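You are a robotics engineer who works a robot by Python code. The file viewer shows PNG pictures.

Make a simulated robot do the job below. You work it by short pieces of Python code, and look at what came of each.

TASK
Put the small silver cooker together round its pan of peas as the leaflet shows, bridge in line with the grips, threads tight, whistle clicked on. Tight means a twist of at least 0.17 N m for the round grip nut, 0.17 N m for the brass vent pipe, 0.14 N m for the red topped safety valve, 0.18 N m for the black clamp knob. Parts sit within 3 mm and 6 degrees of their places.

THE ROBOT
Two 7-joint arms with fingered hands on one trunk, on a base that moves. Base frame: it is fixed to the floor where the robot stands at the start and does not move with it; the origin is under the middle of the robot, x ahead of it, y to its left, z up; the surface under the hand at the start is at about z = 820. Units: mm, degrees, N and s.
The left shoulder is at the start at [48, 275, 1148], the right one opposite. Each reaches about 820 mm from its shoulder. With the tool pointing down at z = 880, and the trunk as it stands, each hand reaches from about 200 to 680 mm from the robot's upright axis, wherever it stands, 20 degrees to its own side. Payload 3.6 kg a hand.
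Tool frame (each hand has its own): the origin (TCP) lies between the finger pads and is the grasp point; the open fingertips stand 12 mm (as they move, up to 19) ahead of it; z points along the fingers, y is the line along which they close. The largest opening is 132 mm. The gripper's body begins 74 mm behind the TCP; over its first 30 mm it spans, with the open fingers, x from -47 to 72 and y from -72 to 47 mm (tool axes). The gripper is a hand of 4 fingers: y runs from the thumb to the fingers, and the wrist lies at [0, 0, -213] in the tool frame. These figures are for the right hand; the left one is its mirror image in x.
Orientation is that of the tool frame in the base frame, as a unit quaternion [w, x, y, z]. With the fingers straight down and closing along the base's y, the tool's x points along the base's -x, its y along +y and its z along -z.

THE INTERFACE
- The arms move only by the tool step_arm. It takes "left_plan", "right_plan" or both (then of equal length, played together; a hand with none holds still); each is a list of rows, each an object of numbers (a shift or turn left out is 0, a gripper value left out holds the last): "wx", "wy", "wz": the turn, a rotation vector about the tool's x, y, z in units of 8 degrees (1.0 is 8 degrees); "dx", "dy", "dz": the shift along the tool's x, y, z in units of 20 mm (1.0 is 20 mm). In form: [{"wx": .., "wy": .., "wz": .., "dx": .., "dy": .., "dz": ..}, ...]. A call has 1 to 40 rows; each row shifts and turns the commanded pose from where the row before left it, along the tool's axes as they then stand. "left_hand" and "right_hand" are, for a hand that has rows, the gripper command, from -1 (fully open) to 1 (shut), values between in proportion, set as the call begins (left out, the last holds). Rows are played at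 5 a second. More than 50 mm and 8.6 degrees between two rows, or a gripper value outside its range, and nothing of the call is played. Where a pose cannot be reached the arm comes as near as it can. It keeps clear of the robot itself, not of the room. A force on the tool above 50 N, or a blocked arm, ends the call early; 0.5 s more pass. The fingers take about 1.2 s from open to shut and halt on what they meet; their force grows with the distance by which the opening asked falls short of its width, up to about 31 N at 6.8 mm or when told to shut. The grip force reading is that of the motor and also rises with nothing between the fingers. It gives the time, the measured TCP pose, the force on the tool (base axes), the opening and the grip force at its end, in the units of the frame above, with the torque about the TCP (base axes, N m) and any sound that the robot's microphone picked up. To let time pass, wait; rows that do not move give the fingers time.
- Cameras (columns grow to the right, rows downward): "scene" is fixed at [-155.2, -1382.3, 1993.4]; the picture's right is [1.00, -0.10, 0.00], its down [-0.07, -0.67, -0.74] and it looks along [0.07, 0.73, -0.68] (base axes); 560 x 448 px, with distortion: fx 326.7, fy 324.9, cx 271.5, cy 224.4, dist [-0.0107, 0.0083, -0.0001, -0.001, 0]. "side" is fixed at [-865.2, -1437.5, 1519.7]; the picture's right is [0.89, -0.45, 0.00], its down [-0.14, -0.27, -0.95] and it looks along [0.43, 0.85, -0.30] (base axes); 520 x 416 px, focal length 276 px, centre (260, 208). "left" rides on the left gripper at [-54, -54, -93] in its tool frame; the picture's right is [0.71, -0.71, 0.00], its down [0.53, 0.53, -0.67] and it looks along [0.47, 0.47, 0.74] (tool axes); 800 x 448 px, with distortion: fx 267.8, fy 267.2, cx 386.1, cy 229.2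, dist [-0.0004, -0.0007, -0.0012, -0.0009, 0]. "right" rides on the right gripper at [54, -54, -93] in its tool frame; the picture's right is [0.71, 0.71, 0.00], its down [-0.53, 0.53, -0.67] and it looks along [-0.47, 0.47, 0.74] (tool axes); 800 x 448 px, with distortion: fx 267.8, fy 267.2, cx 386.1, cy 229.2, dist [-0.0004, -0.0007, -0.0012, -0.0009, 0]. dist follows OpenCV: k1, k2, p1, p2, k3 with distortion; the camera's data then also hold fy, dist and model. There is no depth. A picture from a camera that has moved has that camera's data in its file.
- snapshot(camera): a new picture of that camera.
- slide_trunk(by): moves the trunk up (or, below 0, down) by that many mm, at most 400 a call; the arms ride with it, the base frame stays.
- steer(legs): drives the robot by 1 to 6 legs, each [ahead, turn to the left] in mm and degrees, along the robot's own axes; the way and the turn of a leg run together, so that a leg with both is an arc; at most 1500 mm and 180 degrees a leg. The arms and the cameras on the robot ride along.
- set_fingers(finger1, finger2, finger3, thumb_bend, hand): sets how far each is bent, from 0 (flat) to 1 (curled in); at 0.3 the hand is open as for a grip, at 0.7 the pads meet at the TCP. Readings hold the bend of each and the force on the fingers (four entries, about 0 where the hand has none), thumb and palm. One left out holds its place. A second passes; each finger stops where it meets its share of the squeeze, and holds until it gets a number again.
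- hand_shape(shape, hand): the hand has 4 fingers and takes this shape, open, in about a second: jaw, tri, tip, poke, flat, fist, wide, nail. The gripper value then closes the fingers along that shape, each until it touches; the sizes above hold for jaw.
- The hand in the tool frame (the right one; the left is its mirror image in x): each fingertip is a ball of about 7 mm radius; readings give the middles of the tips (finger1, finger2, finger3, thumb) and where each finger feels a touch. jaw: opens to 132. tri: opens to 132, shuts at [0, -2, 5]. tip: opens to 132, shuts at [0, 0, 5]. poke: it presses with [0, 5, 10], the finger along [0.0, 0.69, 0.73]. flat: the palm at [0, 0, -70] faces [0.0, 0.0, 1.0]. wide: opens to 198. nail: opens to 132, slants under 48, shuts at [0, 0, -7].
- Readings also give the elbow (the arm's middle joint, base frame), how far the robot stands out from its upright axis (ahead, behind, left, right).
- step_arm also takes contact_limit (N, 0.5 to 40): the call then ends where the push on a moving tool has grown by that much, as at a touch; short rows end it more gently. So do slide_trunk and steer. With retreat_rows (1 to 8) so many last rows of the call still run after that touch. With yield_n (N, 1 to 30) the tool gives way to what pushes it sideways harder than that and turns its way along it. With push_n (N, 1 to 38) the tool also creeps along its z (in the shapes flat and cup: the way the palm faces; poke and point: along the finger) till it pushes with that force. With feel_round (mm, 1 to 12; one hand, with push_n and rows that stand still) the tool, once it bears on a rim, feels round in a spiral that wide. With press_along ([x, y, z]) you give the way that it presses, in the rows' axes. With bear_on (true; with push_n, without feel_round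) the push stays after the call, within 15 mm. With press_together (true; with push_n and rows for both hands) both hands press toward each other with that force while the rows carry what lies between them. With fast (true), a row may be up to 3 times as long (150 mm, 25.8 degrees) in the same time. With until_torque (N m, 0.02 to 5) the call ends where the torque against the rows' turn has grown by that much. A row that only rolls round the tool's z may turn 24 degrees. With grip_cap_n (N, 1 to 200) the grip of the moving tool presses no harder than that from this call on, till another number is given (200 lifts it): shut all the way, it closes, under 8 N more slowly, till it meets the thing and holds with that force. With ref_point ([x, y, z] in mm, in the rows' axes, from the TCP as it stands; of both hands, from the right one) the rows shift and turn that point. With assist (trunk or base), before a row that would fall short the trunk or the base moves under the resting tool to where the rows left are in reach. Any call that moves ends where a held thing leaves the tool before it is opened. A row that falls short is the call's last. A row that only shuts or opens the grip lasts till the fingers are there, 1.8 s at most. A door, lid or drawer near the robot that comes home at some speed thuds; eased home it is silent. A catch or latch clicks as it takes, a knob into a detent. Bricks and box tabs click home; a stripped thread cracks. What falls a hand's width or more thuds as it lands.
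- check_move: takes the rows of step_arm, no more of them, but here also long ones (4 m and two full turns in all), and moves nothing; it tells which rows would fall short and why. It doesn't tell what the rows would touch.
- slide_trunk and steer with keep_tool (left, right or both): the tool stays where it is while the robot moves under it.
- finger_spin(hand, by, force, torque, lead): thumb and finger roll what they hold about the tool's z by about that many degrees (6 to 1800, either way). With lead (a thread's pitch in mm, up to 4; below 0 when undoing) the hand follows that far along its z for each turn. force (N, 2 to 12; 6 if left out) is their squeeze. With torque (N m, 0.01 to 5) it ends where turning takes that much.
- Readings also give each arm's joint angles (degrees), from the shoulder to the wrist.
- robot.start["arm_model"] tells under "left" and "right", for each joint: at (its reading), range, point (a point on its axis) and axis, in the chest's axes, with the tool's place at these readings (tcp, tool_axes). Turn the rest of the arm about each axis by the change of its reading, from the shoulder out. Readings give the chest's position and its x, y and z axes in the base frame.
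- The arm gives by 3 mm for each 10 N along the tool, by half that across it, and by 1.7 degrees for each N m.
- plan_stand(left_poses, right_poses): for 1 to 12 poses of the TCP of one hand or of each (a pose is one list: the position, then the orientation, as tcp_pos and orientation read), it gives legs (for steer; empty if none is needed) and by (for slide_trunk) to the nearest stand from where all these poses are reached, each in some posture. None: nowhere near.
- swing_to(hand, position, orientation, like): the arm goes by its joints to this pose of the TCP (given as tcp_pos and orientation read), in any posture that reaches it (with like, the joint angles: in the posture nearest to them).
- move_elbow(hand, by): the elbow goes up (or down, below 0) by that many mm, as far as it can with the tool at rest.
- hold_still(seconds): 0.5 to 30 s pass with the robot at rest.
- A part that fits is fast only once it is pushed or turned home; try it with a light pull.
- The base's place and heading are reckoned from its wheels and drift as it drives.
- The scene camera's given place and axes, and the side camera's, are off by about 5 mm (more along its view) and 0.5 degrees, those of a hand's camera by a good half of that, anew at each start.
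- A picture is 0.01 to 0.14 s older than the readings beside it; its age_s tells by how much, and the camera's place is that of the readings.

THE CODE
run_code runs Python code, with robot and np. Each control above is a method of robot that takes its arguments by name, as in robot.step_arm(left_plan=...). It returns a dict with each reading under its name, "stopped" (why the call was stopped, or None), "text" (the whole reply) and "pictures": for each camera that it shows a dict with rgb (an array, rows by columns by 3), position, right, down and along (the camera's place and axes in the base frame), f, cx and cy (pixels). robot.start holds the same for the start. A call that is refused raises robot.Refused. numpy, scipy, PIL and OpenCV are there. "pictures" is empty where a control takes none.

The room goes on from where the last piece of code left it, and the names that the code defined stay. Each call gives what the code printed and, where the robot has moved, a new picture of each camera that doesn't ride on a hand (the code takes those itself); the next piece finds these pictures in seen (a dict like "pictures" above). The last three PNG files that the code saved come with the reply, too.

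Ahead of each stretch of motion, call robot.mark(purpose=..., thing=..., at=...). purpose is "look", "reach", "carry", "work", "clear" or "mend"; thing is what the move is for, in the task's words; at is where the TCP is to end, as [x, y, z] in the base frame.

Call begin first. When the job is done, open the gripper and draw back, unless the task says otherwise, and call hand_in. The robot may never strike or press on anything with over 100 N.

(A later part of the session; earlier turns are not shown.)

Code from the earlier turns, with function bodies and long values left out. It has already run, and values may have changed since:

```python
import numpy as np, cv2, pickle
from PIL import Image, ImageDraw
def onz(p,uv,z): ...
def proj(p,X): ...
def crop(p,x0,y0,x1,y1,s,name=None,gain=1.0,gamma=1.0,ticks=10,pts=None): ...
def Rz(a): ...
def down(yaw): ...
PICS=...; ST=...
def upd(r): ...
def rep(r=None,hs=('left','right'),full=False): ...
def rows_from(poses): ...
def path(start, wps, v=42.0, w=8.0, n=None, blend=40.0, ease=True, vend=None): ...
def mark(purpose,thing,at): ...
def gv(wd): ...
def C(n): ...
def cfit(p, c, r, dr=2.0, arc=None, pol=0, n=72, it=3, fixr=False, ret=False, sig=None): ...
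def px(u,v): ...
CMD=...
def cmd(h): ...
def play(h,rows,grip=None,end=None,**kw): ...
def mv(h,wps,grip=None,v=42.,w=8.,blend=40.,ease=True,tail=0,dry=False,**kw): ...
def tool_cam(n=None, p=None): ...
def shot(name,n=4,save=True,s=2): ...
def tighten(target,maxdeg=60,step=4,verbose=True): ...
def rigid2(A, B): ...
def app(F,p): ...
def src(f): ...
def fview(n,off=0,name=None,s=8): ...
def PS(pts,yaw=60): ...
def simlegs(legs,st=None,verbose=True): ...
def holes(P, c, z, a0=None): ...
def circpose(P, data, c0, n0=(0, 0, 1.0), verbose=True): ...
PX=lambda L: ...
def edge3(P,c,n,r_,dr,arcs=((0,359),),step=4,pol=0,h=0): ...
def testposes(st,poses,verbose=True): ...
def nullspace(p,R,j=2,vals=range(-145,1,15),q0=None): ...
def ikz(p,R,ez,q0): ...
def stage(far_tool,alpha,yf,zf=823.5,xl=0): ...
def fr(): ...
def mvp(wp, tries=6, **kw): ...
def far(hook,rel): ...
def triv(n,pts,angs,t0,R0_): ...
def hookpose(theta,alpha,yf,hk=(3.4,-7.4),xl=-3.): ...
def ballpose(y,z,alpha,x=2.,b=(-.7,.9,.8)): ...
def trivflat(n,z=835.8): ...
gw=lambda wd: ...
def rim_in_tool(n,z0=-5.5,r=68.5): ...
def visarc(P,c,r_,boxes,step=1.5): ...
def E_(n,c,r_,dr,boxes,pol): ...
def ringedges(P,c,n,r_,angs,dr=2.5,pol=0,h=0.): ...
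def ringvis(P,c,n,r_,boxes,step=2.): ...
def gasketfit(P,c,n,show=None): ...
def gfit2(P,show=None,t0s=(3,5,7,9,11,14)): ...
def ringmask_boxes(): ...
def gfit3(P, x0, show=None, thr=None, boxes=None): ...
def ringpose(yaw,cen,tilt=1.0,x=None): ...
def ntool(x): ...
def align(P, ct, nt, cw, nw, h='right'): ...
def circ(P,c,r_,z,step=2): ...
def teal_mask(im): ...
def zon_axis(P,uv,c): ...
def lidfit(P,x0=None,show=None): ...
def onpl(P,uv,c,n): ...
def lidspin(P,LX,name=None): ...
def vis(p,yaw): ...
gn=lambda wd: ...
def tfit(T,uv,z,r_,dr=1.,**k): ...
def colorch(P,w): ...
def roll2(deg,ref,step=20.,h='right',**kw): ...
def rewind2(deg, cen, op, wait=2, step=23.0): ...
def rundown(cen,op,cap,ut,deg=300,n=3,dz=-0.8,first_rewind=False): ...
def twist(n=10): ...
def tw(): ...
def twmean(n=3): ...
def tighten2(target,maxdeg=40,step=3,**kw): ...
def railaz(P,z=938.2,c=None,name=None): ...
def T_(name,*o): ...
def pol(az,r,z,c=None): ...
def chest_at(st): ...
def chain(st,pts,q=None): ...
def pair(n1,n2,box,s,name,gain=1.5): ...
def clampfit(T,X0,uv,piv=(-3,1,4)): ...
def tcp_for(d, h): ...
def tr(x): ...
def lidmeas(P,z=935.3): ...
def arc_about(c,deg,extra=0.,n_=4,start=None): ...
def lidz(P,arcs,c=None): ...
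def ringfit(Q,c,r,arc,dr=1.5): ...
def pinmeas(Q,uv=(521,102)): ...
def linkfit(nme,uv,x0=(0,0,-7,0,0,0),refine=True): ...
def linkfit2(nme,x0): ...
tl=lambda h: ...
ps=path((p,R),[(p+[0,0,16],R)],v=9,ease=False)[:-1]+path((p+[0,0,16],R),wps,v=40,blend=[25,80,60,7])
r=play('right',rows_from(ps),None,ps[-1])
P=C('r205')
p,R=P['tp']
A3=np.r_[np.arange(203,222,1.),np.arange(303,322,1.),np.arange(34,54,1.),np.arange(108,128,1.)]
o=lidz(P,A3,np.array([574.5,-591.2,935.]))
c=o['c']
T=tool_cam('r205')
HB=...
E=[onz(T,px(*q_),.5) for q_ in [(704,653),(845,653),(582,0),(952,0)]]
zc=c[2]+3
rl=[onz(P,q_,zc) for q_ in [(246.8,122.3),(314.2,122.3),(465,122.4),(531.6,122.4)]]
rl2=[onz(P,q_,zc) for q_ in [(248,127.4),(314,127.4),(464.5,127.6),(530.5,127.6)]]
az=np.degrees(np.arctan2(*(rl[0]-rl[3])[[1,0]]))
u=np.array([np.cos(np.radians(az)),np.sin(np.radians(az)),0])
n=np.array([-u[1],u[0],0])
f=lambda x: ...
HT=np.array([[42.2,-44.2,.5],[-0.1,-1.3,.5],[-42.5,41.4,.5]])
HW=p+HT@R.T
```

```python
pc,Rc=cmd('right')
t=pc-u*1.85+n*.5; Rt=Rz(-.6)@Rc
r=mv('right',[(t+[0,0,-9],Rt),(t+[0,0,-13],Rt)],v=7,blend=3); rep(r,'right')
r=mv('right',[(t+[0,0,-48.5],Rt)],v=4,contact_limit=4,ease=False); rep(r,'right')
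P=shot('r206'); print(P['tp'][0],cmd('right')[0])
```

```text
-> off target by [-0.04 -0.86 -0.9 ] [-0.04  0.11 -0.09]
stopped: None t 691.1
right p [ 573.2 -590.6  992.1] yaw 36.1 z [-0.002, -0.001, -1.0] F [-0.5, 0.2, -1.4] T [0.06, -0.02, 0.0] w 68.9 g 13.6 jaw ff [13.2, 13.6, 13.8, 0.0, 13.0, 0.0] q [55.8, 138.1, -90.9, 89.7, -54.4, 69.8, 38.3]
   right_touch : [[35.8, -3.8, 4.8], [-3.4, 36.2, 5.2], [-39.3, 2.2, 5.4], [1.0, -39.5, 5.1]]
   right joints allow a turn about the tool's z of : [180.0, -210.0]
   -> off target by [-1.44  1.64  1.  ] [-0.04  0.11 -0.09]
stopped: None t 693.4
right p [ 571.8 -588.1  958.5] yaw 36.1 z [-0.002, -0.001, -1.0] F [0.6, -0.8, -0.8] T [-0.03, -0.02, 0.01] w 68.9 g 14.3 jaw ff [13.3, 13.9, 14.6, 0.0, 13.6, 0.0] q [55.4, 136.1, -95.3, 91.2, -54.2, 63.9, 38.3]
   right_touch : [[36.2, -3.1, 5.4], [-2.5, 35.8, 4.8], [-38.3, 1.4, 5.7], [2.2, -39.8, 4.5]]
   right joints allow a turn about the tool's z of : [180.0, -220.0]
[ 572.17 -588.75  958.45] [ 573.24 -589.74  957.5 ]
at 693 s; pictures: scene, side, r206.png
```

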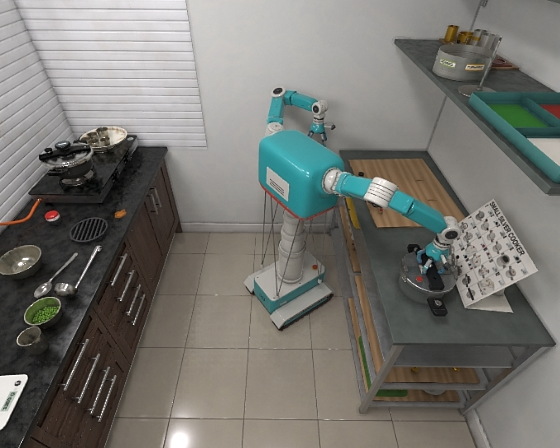

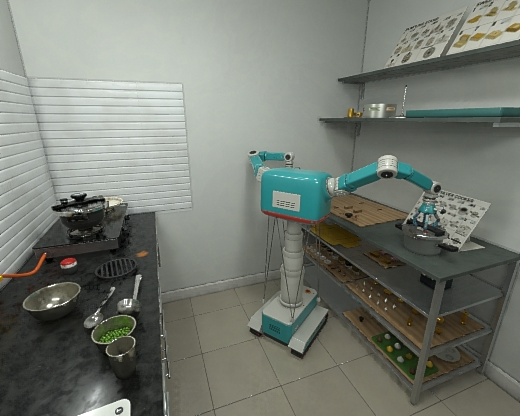

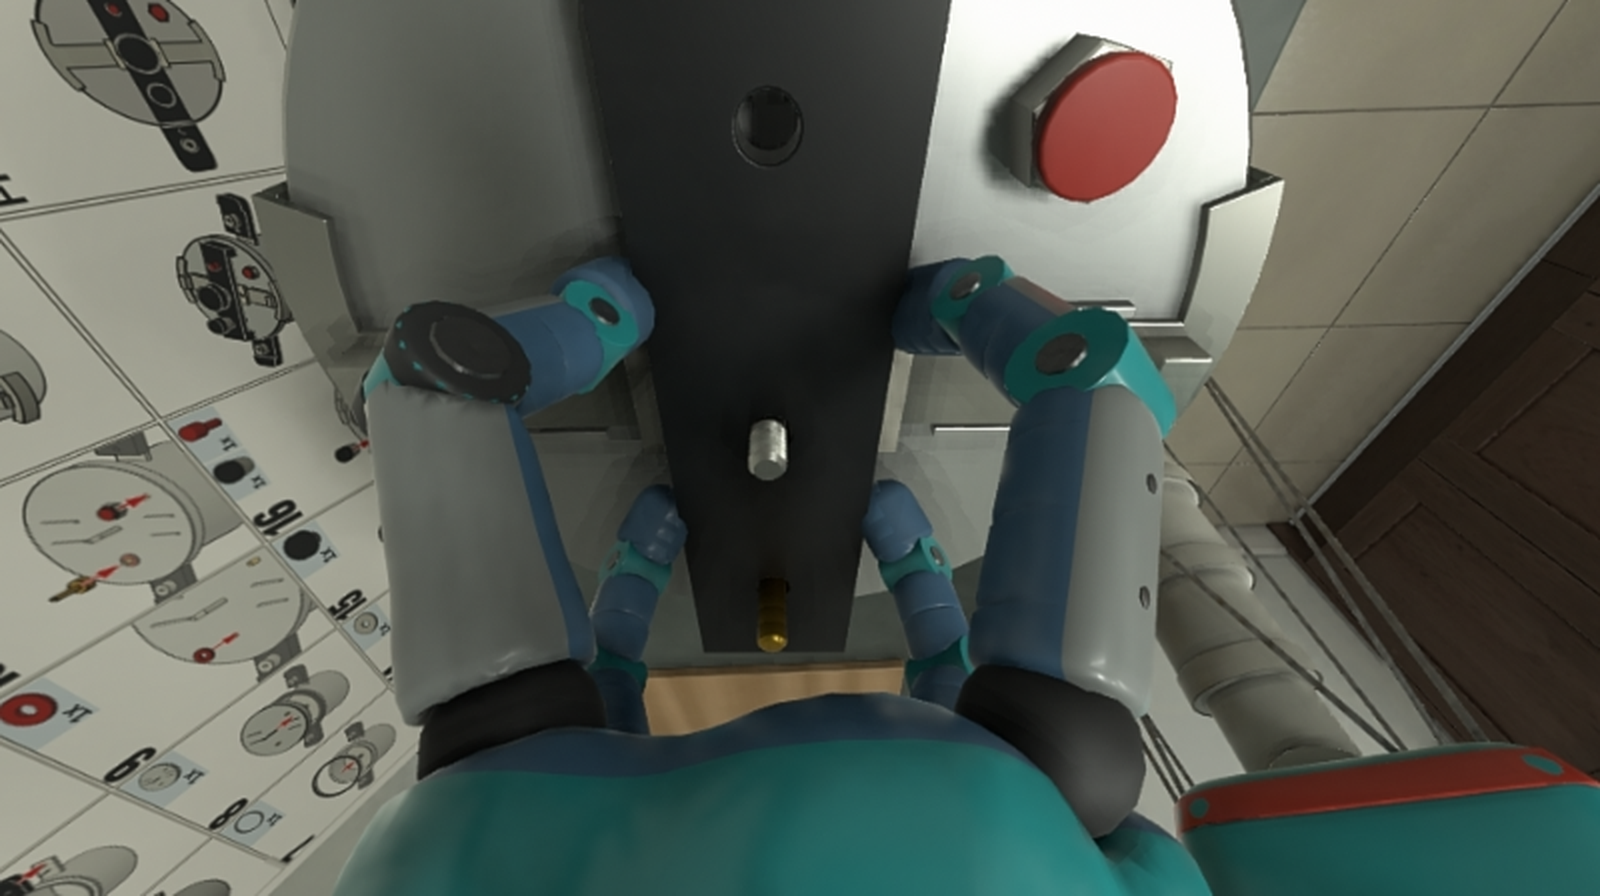

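```python
A4=np.r_[np.arange(203,228,1.),np.arange(298,322,1.),np.arange(36,58,1.),np.arange(104,126,1.)]
P=C('r206'); p,R=P['tp']
o=lidz(P,A4,np.array([574.,-590.5,935.])); print(o); c=o['c']
print('bridge top over lid',p[2]-.5-c[2],'hole',p+R@HT[1])
print('stud top',onz(P,px(767.5,464),c[2]+36.2),'vent top',onz(P,px(772,641),c[2]+44))
for nme,arcs,nut in (('r202',np.r_[np.arange(236,280,1.5),np.arange(20,75,1.5),np.arange(100,125,1.5)],px(256,78)),):
    Q=C(nme); o2=lidz(Q,arcs,np.array([574.3,-591.2,935.])); nu=cfit(Q,onz(Q,nut,o2['c'][2]-23),11.6,2,arc=(150,360)); print(o2['c'],nu['c'],(nu['c']-o2['c'])[:2],np.linalg.norm((nu['c']-o2['c'])[:2]))
```

```text
{'c': array([ 574.05, -591.22,  934.66]), 'r': 107.16371348487256, 'med': 0.07013401194438273, 'n': 42, 'uv': array([383.62, 186.22])}
bridge top over lid 23.292316231424593 hole [ 573.02 -589.74  957.95]
stud top [ 573.66 -592.34  970.86] vent top [ 581.83 -535.37  978.66]
[ 574.55 -590.19  934.5 ] [ 554.58 -730.71  911.5 ] [ -19.97 -140.52] 141.92827756351167
at 693 s; pictures: none, as the robot has not moved
```

```python
pc,Rc=cmd('right')
mark('work','bridge',pc-n*2.5)
t=pc-n*3.9+u*.6
r=mv('right',[(t,Rc)],v=1.3,ease=False,tail=1,contact_limit=7); rep(r,'right')
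P=shot('r207',save=False); p,R=P['tp']; o=lidz(P,A4,np.array([574.,-592,935.])); print(o,p+R@HT[1])
crop(P,350,190,425,335,7,name='a.png',gain=2)
```

```text
-> off target by [-0.38  1.89  1.6 ] [ 0.07  0.14 -0.09]
stopped: None t 694.9
right p [ 572.9 -591.8  959.1] yaw 36.1 z [-0.003, 0.001, -1.0] F [-0.7, 2.6, -0.8] T [-0.02, -0.02, 0.0] w 68.8 g 13.9 jaw ff [14.8, 14.0, 13.7, 0.1, 14.0, 0.0] q [55.5, 135.7, -95.8, 90.1, -53.7, 64.1, 37.3]
   right_touch : [[36.3, -3.6, 5.1], [-3.0, 36.4, 5.4], [-39.3, 1.6, 4.8], [2.1, -39.9, 4.9]]
   right joints allow a turn about the tool's z of : [190.0, -210.0]
{'c': array([ 574.84, -592.51,  935.33]), 'r': 107.15475836033269, 'med': 0.07361405372389385, 'n': 38, 'uv': array([385.09, 189.64])} [ 574.27 -592.95  958.19]
at 695 s; pictures: scene, side, a.png
```

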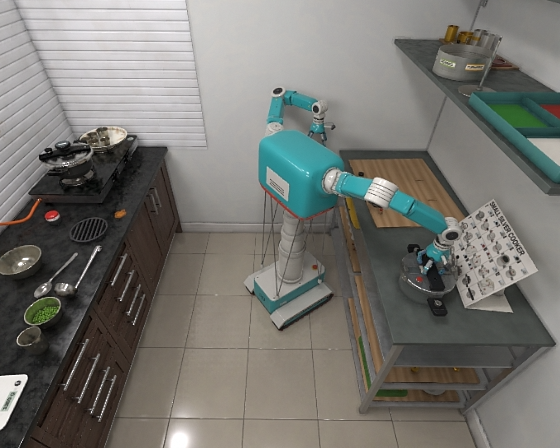

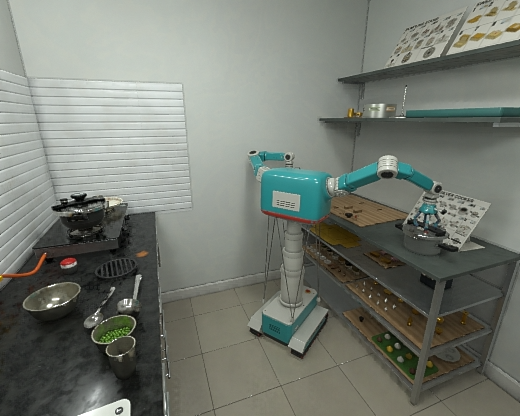

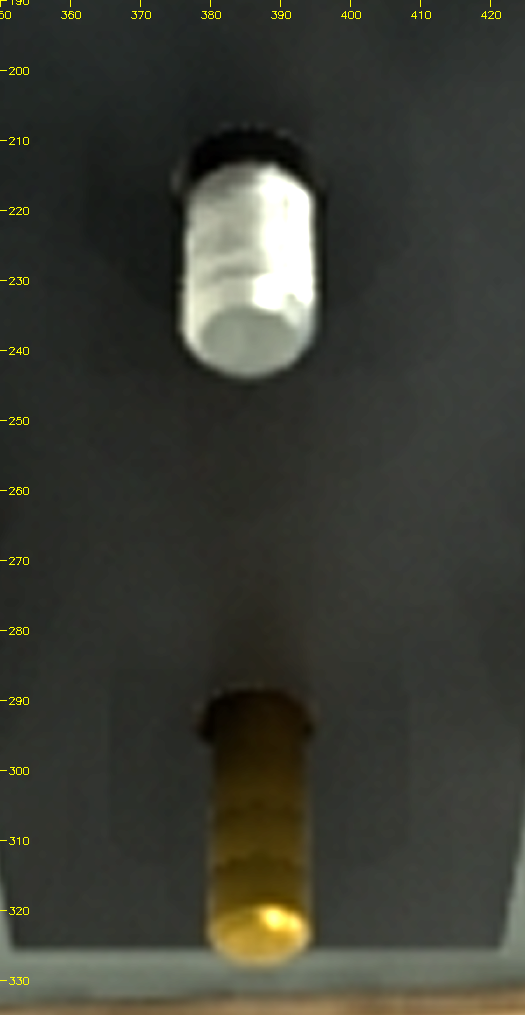

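```python
pc,Rc=cmd('right')
t=pc+n*1.3
r=mv('right',[(t,Rc),(t+[0,0,-1.3],Rc)],v=1.3,blend=.3,ease=False,tail=2,contact_limit=5); rep(r,'right')
P=shot('r208',save=False); p,R=P['tp']; o=lidz(P,A4,np.array([574.,-592,935.])); print(o,p+R@HT[1])
crop(P,350,190,425,335,7,name='a.png',gain=2)
```

```text
-> off target by [-0.26  1.1   2.4 ] [-0.18 -0.18 -0.09]
stopped: None t 696.2
right p [ 573.2 -591.3  958.6] yaw 36.1 z [0.003, -0.003, -1.0] F [1.0, 0.3, 2.5] T [0.0, -0.05, -0.02] w 68.8 g 13.4 jaw ff [14.0, 14.2, 14.6, 0.0, 14.2, 0.1] q [55.4, 135.7, -95.7, 90.4, -53.9, 63.7, 37.7]
   left_mean force : [0.17, 0.17, 0.3]
   right_mean force : [0.51, 0.08, 2.53]
   right_touch : [[35.6, -3.2, 5.5], [-3.2, 36.3, 5.0], [-38.7, 1.4, 5.2], [1.2, -40.8, 5.1]]
   right joints allow a turn about the tool's z of : [190.0, -210.0]
{'c': array([ 574.28, -592.84,  935.19]), 'r': 107.14568150943626, 'med': 0.0634780344258985, 'n': 40, 'uv': array([385.81, 189.29])} [ 574.06 -592.89  957.8 ]
at 696 s; pictures: scene, side, a.png
```

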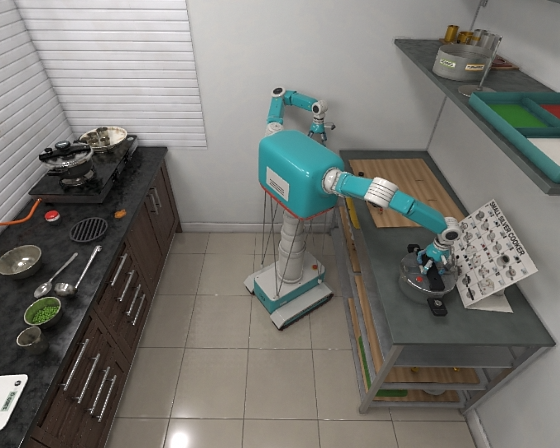

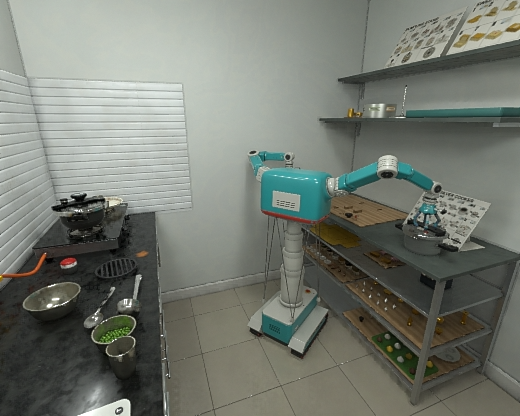

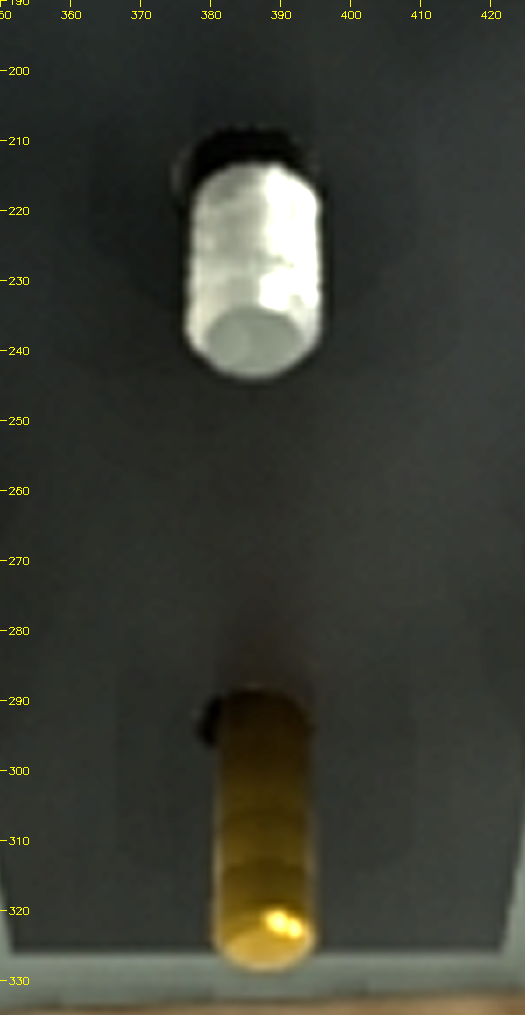

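```python
p,R=cmd('right')
mark('clear','bridge',p+[5,20,55])
ps=[(p,R),(p+[0,0,.6],R),(p+[0,0,1],R)]+path((p+[0,0,1],R),[(p+[0,0,35],R),(p+[10,25,58],down(46))],v=24,blend=12)[1:]
r=play('right',rows_from(ps),gv(90),ps[-1]); rep(r,'right')
P=shot('r209')
```

```text
stopped: None t 700.2
right p [ 584.6 -566.6 1014.4] yaw 46.1 z [-0.0, -0.004, -1.0] F [-0.4, 0.5, 0.9] T [0.01, -0.01, 0.01] w 91.3 g 0.0 jaw ff [0.0, 0.1, 0.0, 0.0, 0.0, 0.0] q [54.6, 138.6, -84.5, 91.9, -55.3, 73.1, 33.2]
   right joints allow a turn about the tool's z of : [170.0, -210.0]
at 700 s; pictures: scene, side, r209.png
```

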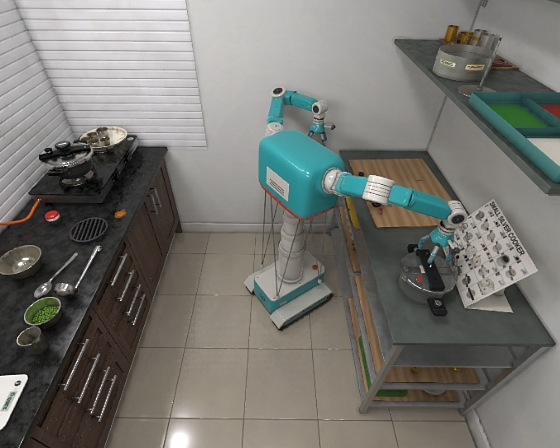

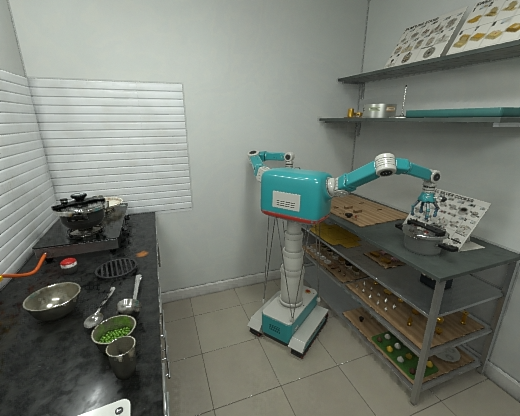

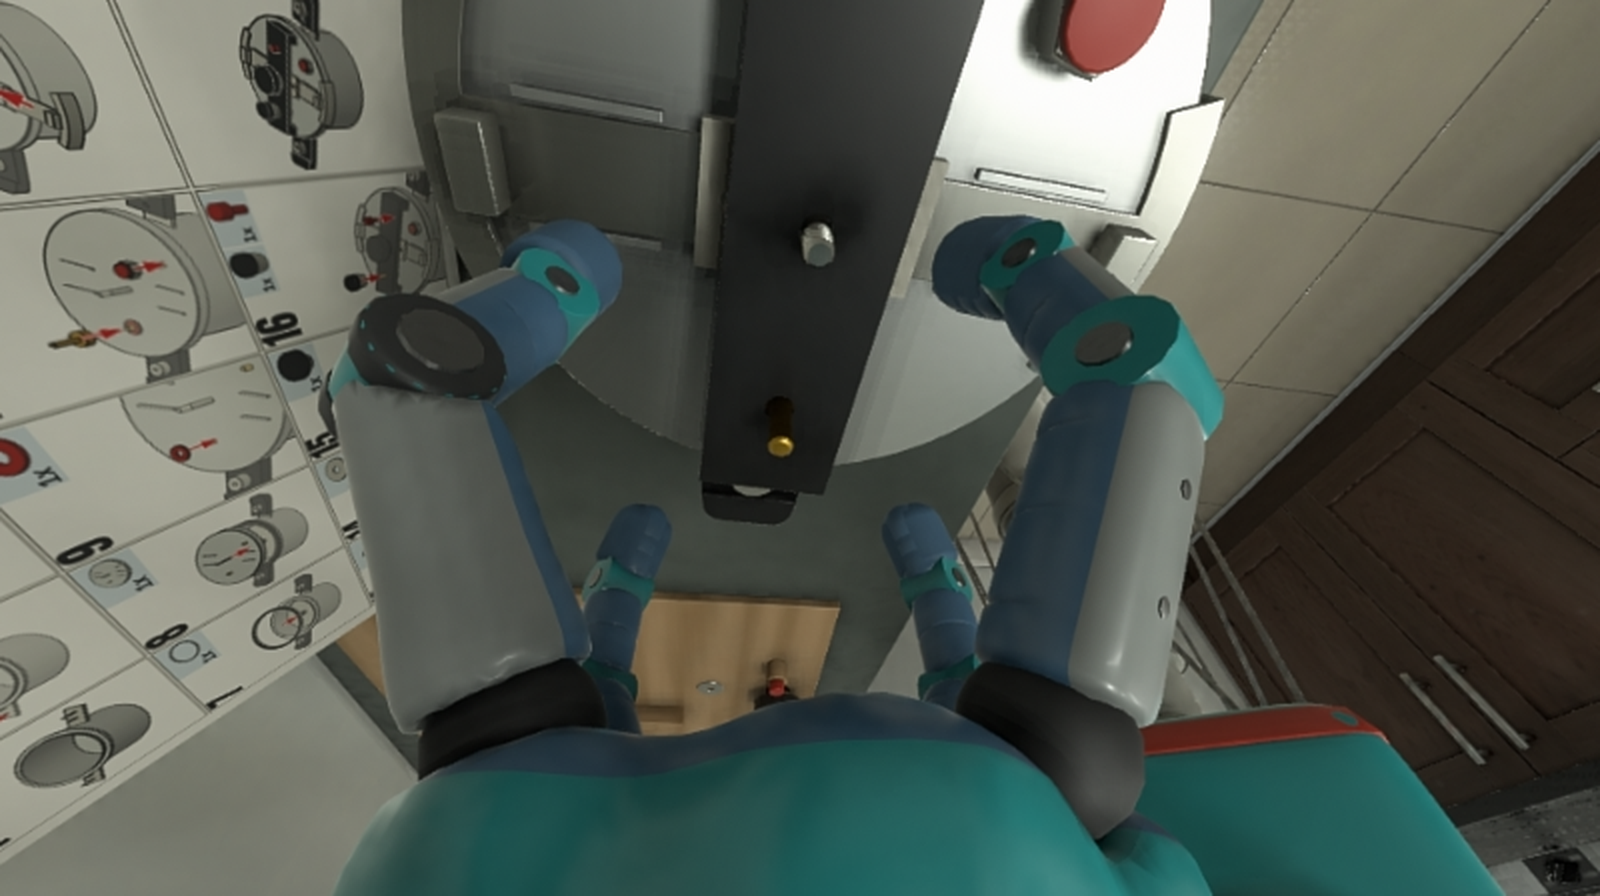

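```python
mark('reach','washer',[652,-47,831])
r=upd(robot.hand_shape(shape='nail',hand='right'))
wps=[([630,-330,1000],down(62)),([652,-90,900],down(82)),([652,-47,862],down(86))]
print(robot.check_move(right_plan=rows_from(path(cmd('right'),wps,blend=[90,40])))['text'][:100])
r=mv('right',wps,blend=[90,40],grip=gv(38)); rep(r,'right'); print(ST['right_fingertips'])
P=shot('r210'); print(P['tp'][0],cmd('right')[0])
```

```text
every row is in reach
right fingertips at the last pose, as now bent (base frame): [[645.0, -141.0, 
   -> off target by [ 1.5  1.3 -0.5] [-0.08  0.08 -0.13]
stopped: None t 704.8
right p [653.5 -45.7 861.5] yaw 85.9 z [-0.001, -0.001, -1.0] F [0.2, 0.0, -0.1] T [-0.01, -0.03, -0.01] w 37.7 g 0.2 nail ff [0.1, 0.1, 0.0, 0.1, 0.0, 0.0] q [62.6, 63.7, -61.9, 106.9, -97.7, 86.9, 86.4]
   right joints allow a turn about the tool's z of : [80.0, -260.0]
[[93.0, 0.5, -5.7], [-0.2, 26.0, -6.9], [-93.8, 0.6, -7.9], [-0.4, -26.5, -6.5]]
[654.03 -45.54 861.07] [652. -47. 862.]
at 705 s; pictures: scene, side, r210.png
```

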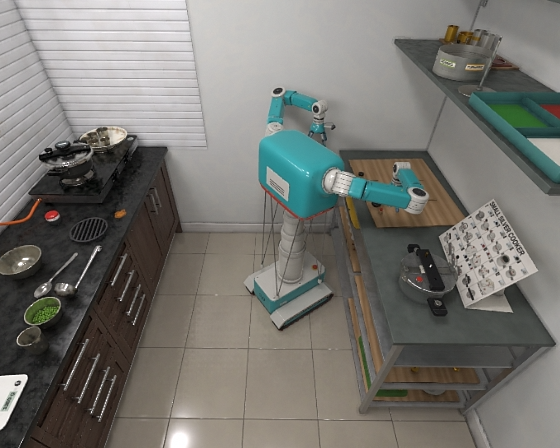

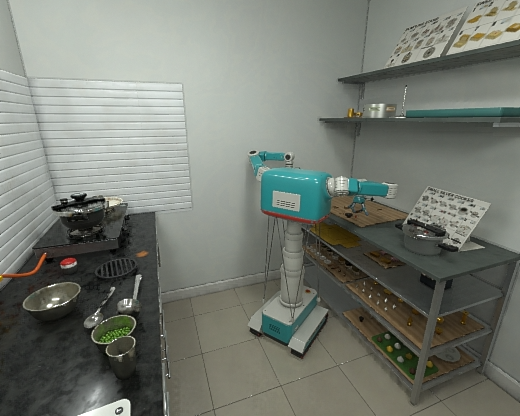

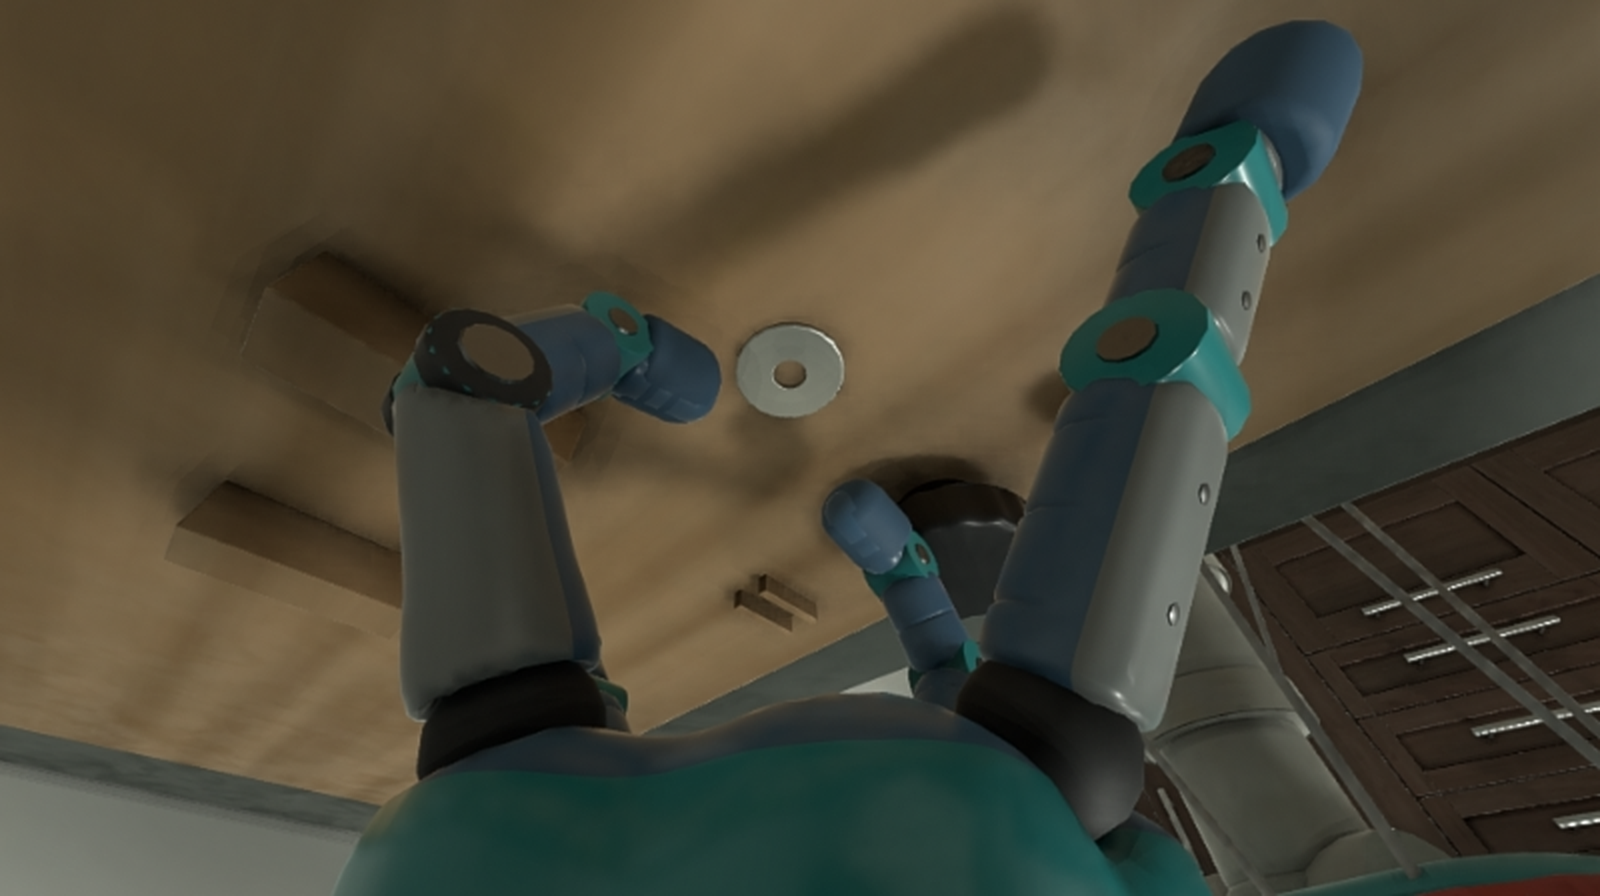

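```python
w=cfit(P,onz(P,px(790,371),832.3),14.3,2.5,pol=-1); wi=cfit(P,w['c'],4.5,1.5,pol=1); print(w,wi)
print('rails',[onz(P,px(*q_),838.3).round(1).tolist() for q_ in [(738,600),(793,630),(762,587),(818,617)]])
print('block',[onz(P,px(*q_),850).round(1).tolist() for q_ in [(575,460),(240,350),(165,558),(400,640)]])
crop(P,420,215,540,320,9,name='a.png',gain=2.5)
for nme,uv in (('r128',None),): pass
A=C('r198'); B=C('r185'); 
for nme in ('r128','r139','r140','r141','r146','r147','r148'):
    if nme in PICS: Q=C(nme); print(nme,Q['position'].round(),proj(Q,np.array([[571,-42,865.],[577,-97,862]])).round().tolist())
```

```text
{'c': array([650.36, -46.94, 832.3 ]), 'r': 14.542505417946607, 'med': 0.07492484561275603, 'n': 72, 'uv': array([394.75, 186.69])} {'c': array([650.38, -46.81, 832.3 ]), 'r': 4.450348583308107, 'med': 0.06013044774841969, 'n': 64, 'uv': array([394.56, 186.83])}
rails [[599.4, 39.7, 838.3], [568.6, 42.1, 838.3], [598.0, 27.1, 838.3], [567.7, 28.3, 838.3]]
block [[683.4, 2.1, 850.0], [755.5, 20.6, 850.0], [762.4, 126.4, 850.0], [690.6, 130.9, 850.0]]
r128 [776. -68. 960.] [[397.0, 342.0], [468.0, 329.0]]
r139 [ 635. -166.  949.] [[-51.0, 122.0], [146.0, 143.0]]
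r140 [ 636. -167.  970.] [[16.0, 102.0], [179.0, 121.0]]
r141 [ 547. -462. 1092.] [[-10000.0, -10000.0], [-10000.0, -10000.0]]
r146 [ 522. -579. 1055.] [[674.0, 324.0], [651.0, 312.0]]
r147 [ 508. -539. 1055.] [[1006.0, 154.0], [933.0, 154.0]]
r148 [ 507. -537. 1044.] [[1031.0, 158.0], [955.0, 159.0]]
at 705 s; pictures: a.png
```

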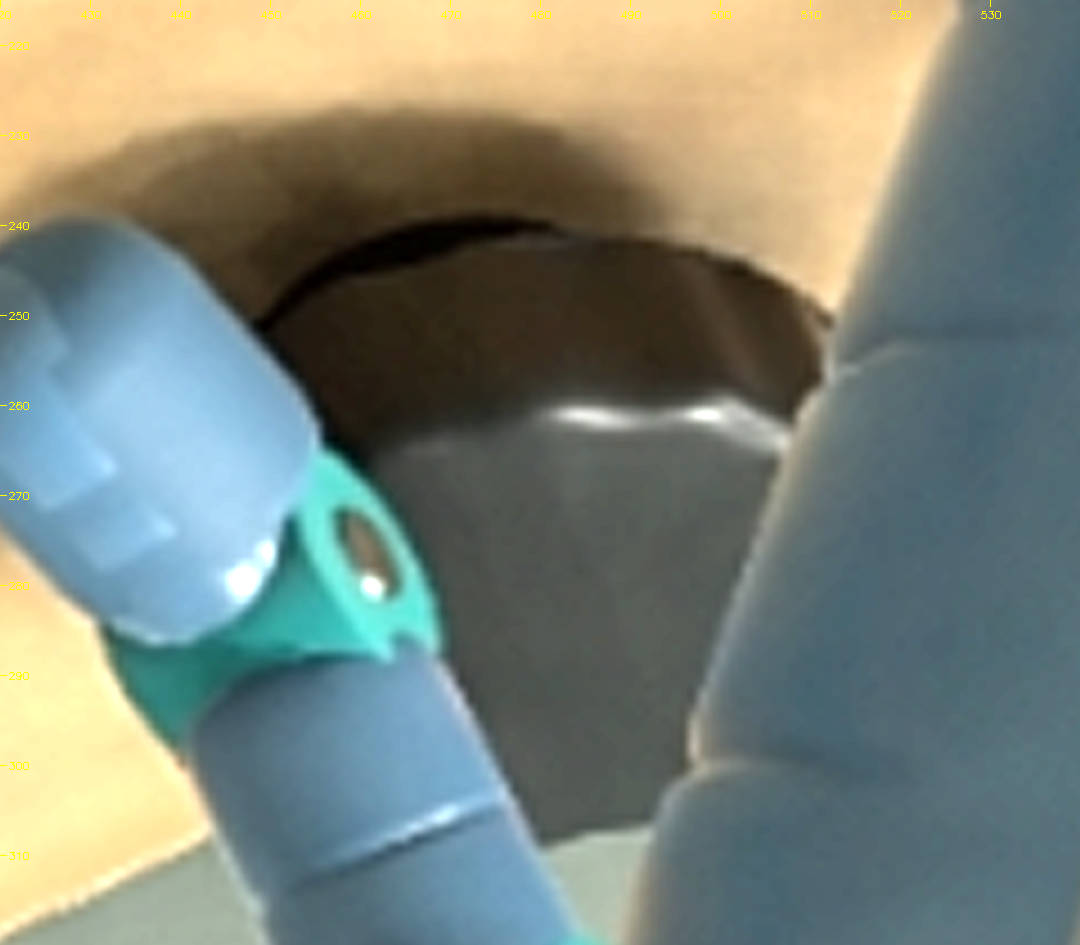

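```python
off=cmd('right')[0]-P['tp'][0]
t=np.array([650.4,-46.9,830.3])+off*[.8,.8,.6]; Rw=down(112)
r=mv('right',[(t+[0,0,22],down(106)),(t+[0,0,5],Rw)],v=9,blend=5); rep(r,'right')
P=shot('r211',save=False); T=tool_cam('r211'); zt_=P['tp'][0][2]-832.3
w=cfit(T,[0,0,zt_],14.5,3,pol=-1,arc=np.r_[np.arange(-40,40,3.),np.arange(140,220,3.)]); wi=cfit(T,w['c'],4.5,1.5,pol=1); print(P['tp'][0],w['c'],w['r'],wi['c'],wi['r'])
Image.fromarray(P['rgb']).resize((1600,896),Image.LANCZOS).save('a.png')
```

```text
-> off target by [ 0.22  0.67 -1.26] [-0.16  0.38 -0.08]
stopped: None t 706.6
right p [649.  -47.4 834.6] yaw 111.9 z [-0.007, -0.003, -1.0] F [0.3, 0.0, -0.7] T [-0.01, -0.02, -0.02] w 37.7 g 0.1 nail ff [0.1, 0.1, 0.0, 0.1, 0.0, 0.1] q [61.0, 62.8, -64.2, 106.7, -99.9, 84.2, 61.0]
   right joints allow a turn about the tool's z of : [110.0, -230.0]
[648.98 -46.94 834.31] [ 1.48 -1.44  2.01] 14.43997711212613 [ 1.44 -1.44  2.01] 4.4582796024625715
at 707 s; pictures: scene, side, a.png
```

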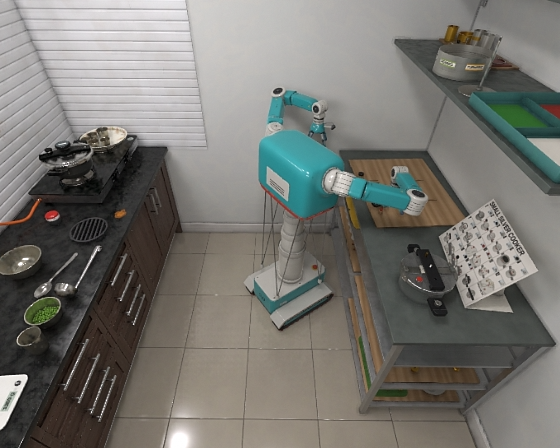

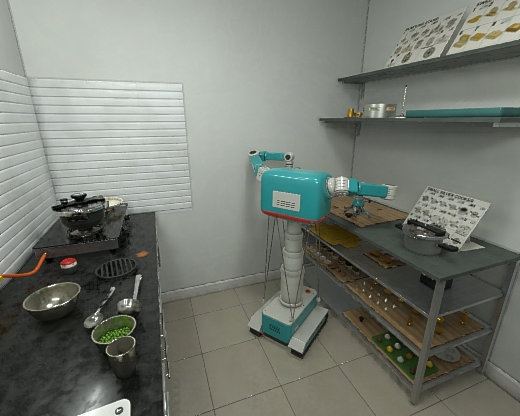

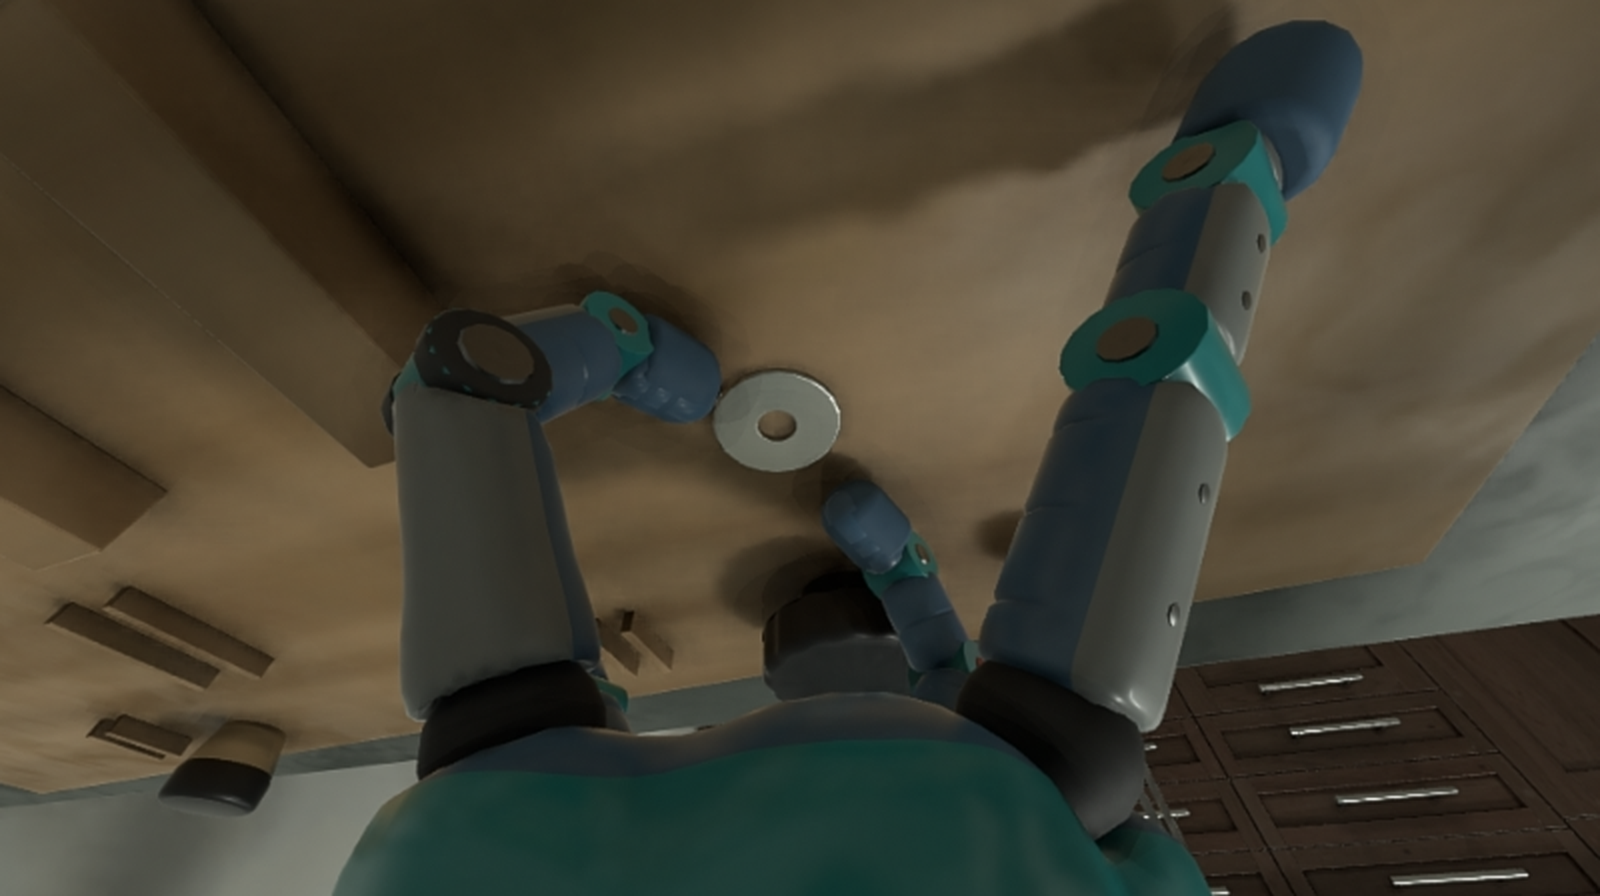

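```python
p,R=cmd('right'); d=R@np.array([1.0,-1.0,0])
r=mv('right',[(p+d+[0,0,-2],R),(p+d+[0,0,-6.5],R)],v=2.5,blend=1,contact_limit=2.5); rep(r,'right')
if max(ST['right_finger forces'][0],ST['right_finger forces'][2])<.4:
    r=upd(robot.step_arm(right_plan=[dict(dx=0.)]*4,right_hand=1.0,grip_cap_n=5,push_n=3)); CMD.pop('right',None); rep(r,'right'); print(ST['right_fingertips'])
P=shot('r212',save=False); print(P['tp'][0]); crop(P,300,130,490,290,6,name='a.png',gain=1.7)
```

```text
-> off target by [-0.08  0.02  0.74] [-0.22  0.29 -0.08]
stopped: None t 707.7
right p [650.  -48.6 830.1] yaw 111.9 z [-0.005, -0.004, -1.0] F [1.4, -0.5, 1.1] T [-0.01, -0.01, 0.01] w 37.7 g 0.0 nail ff [0.1, 0.0, 0.1, 0.2, 0.9, 0.0] q [60.5, 62.8, -64.4, 106.3, -100.4, 83.7, 60.7]
   right_touch : [None, None, None, [-0.7, -25.7, -0.1]]
   right joints allow a turn about the tool's z of : [110.0, -230.0]
stopped: None t 709.5
right p [648.5 -47.3 832.2] yaw 111.9 z [-0.004, -0.002, -1.0] F [0.1, -0.5, 4.4] T [0.01, 0.01, -0.02] w 22.3 g 5.5 nail ff [2.0, 4.3, 2.0, 0.0, 4.3, 0.1] q [60.6, 62.7, -64.4, 106.4, -100.3, 83.7, 60.8]
   left_mean force : [0.2, -0.3, -0.13]
   right_mean force : [-0.16, -0.3, 2.81]
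   right_touch : [[90.5, -0.8, 1.1], [2.1, 13.5, -1.1], [-91.2, -0.8, 1.0], [-3.1, -15.7, -1.6]]
   right joints allow a turn about the tool's z of : [110.0, -230.0]
[[90.4, 0.0, -4.3], [-0.6, 17.5, -6.8], [-91.0, 0.3, -4.2], [0.2, -18.8, -6.8]]
[649.2  -47.29 831.73]
at 710 s; pictures: scene, side, a.png
```

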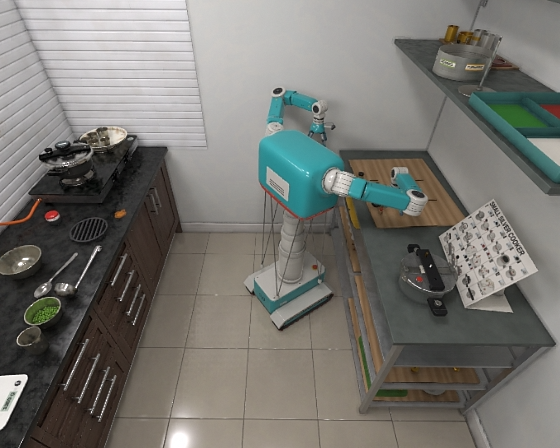

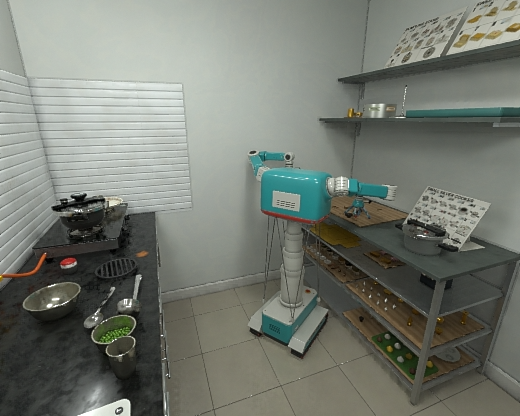

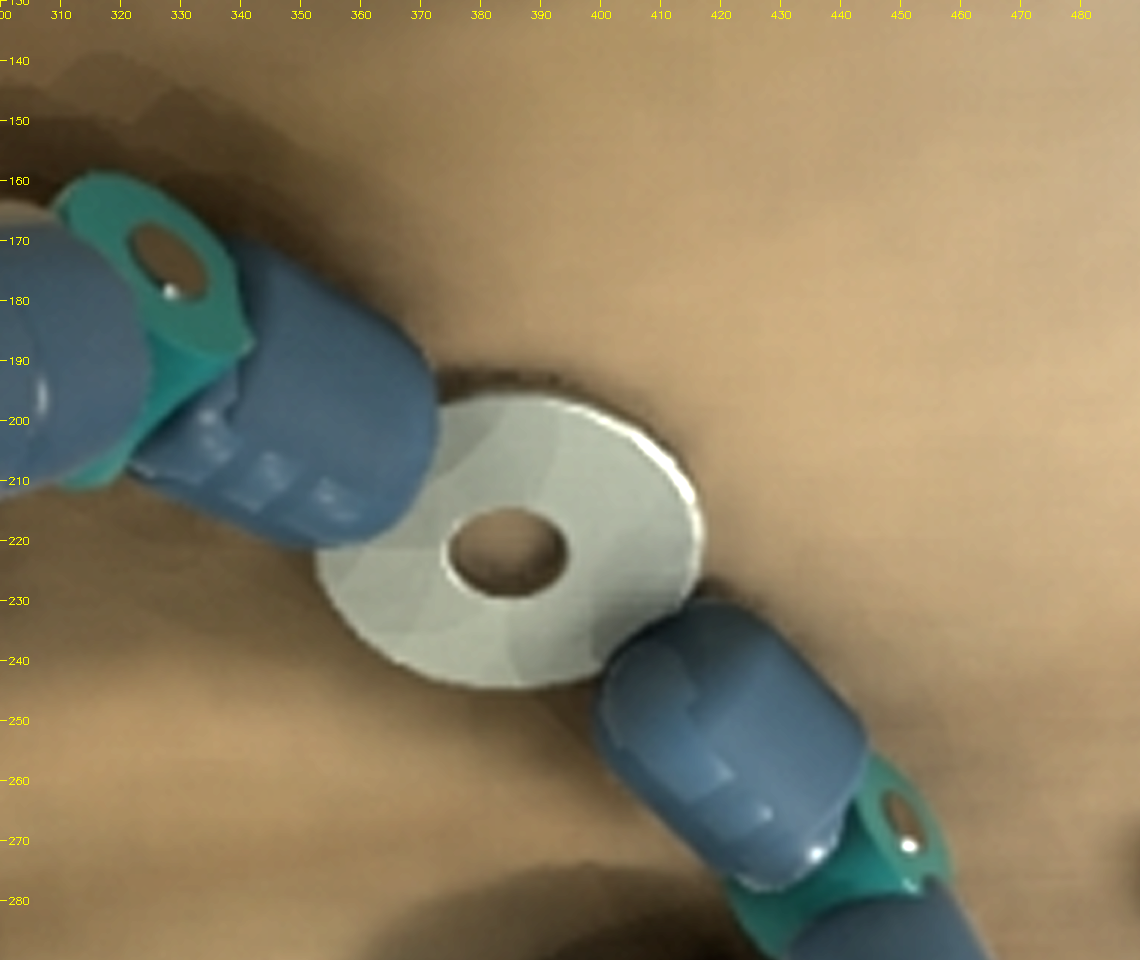

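```python
mark('carry','washer',[574.3,-592.8,964])
p,R=P['tp']; CMD['right']=(p,R)
r=play('right',[dict(dz=-5/20),dict(dz=-8/20),dict(dz=-8/20),dict(dz=-6/20)],None,(p-R[:,2]*27,R)); rep(r,'right'); print(ST['right_fingertips'])
P=shot('r213',save=False); crop(P,300,130,490,290,6,name='a.png',gain=1.7)
def washer(nme,z=-2.):
    T=tool_cam(nme); w=cfit(T,[0,-1,z],14.45,2.5,pol=-1,arc=np.r_[np.arange(-55,50,3.),np.arange(125,230,3.)]); wi=cfit(T,w['c'],4.46,1.5,pol=1); print(nme,w['c'].round(2),round(w['r'],2),round(w['med'],2),wi['c'].round(2),round(wi['r'],2)); return w,wi
for nme in ('r212','r213'): washer(nme)
```

```text
stopped: None t 710.8
right p [649.4 -48.7 854.7] yaw 111.9 z [-0.007, -0.003, -1.0] F [-0.9, 0.4, -0.8] T [-0.02, 0.0, 0.01] w 22.3 g 5.5 nail ff [0.0, 4.2, 0.0, 0.0, 4.2, 0.0] q [62.5, 64.0, -62.9, 107.7, -97.8, 86.1, 61.2]
   right_touch : [None, [3.7, 13.1, -1.3], None, [-3.0, -14.9, -1.3]]
   right joints allow a turn about the tool's z of : [110.0, -230.0]
[[79.9, 0.2, 2.4], [-0.6, 17.5, -6.8], [-83.7, -0.2, 1.2], [0.2, -18.8, -6.8]]
r212 [-1.33 -0.86 -2.  ] 14.57 0.07 [-1.4  -0.81 -2.  ] 4.48
r213 [-1.26 -0.65 -2.  ] 14.49 0.08 [-1.4 -0.8 -2. ] 4.46
at 711 s; pictures: scene, side, a.png
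```

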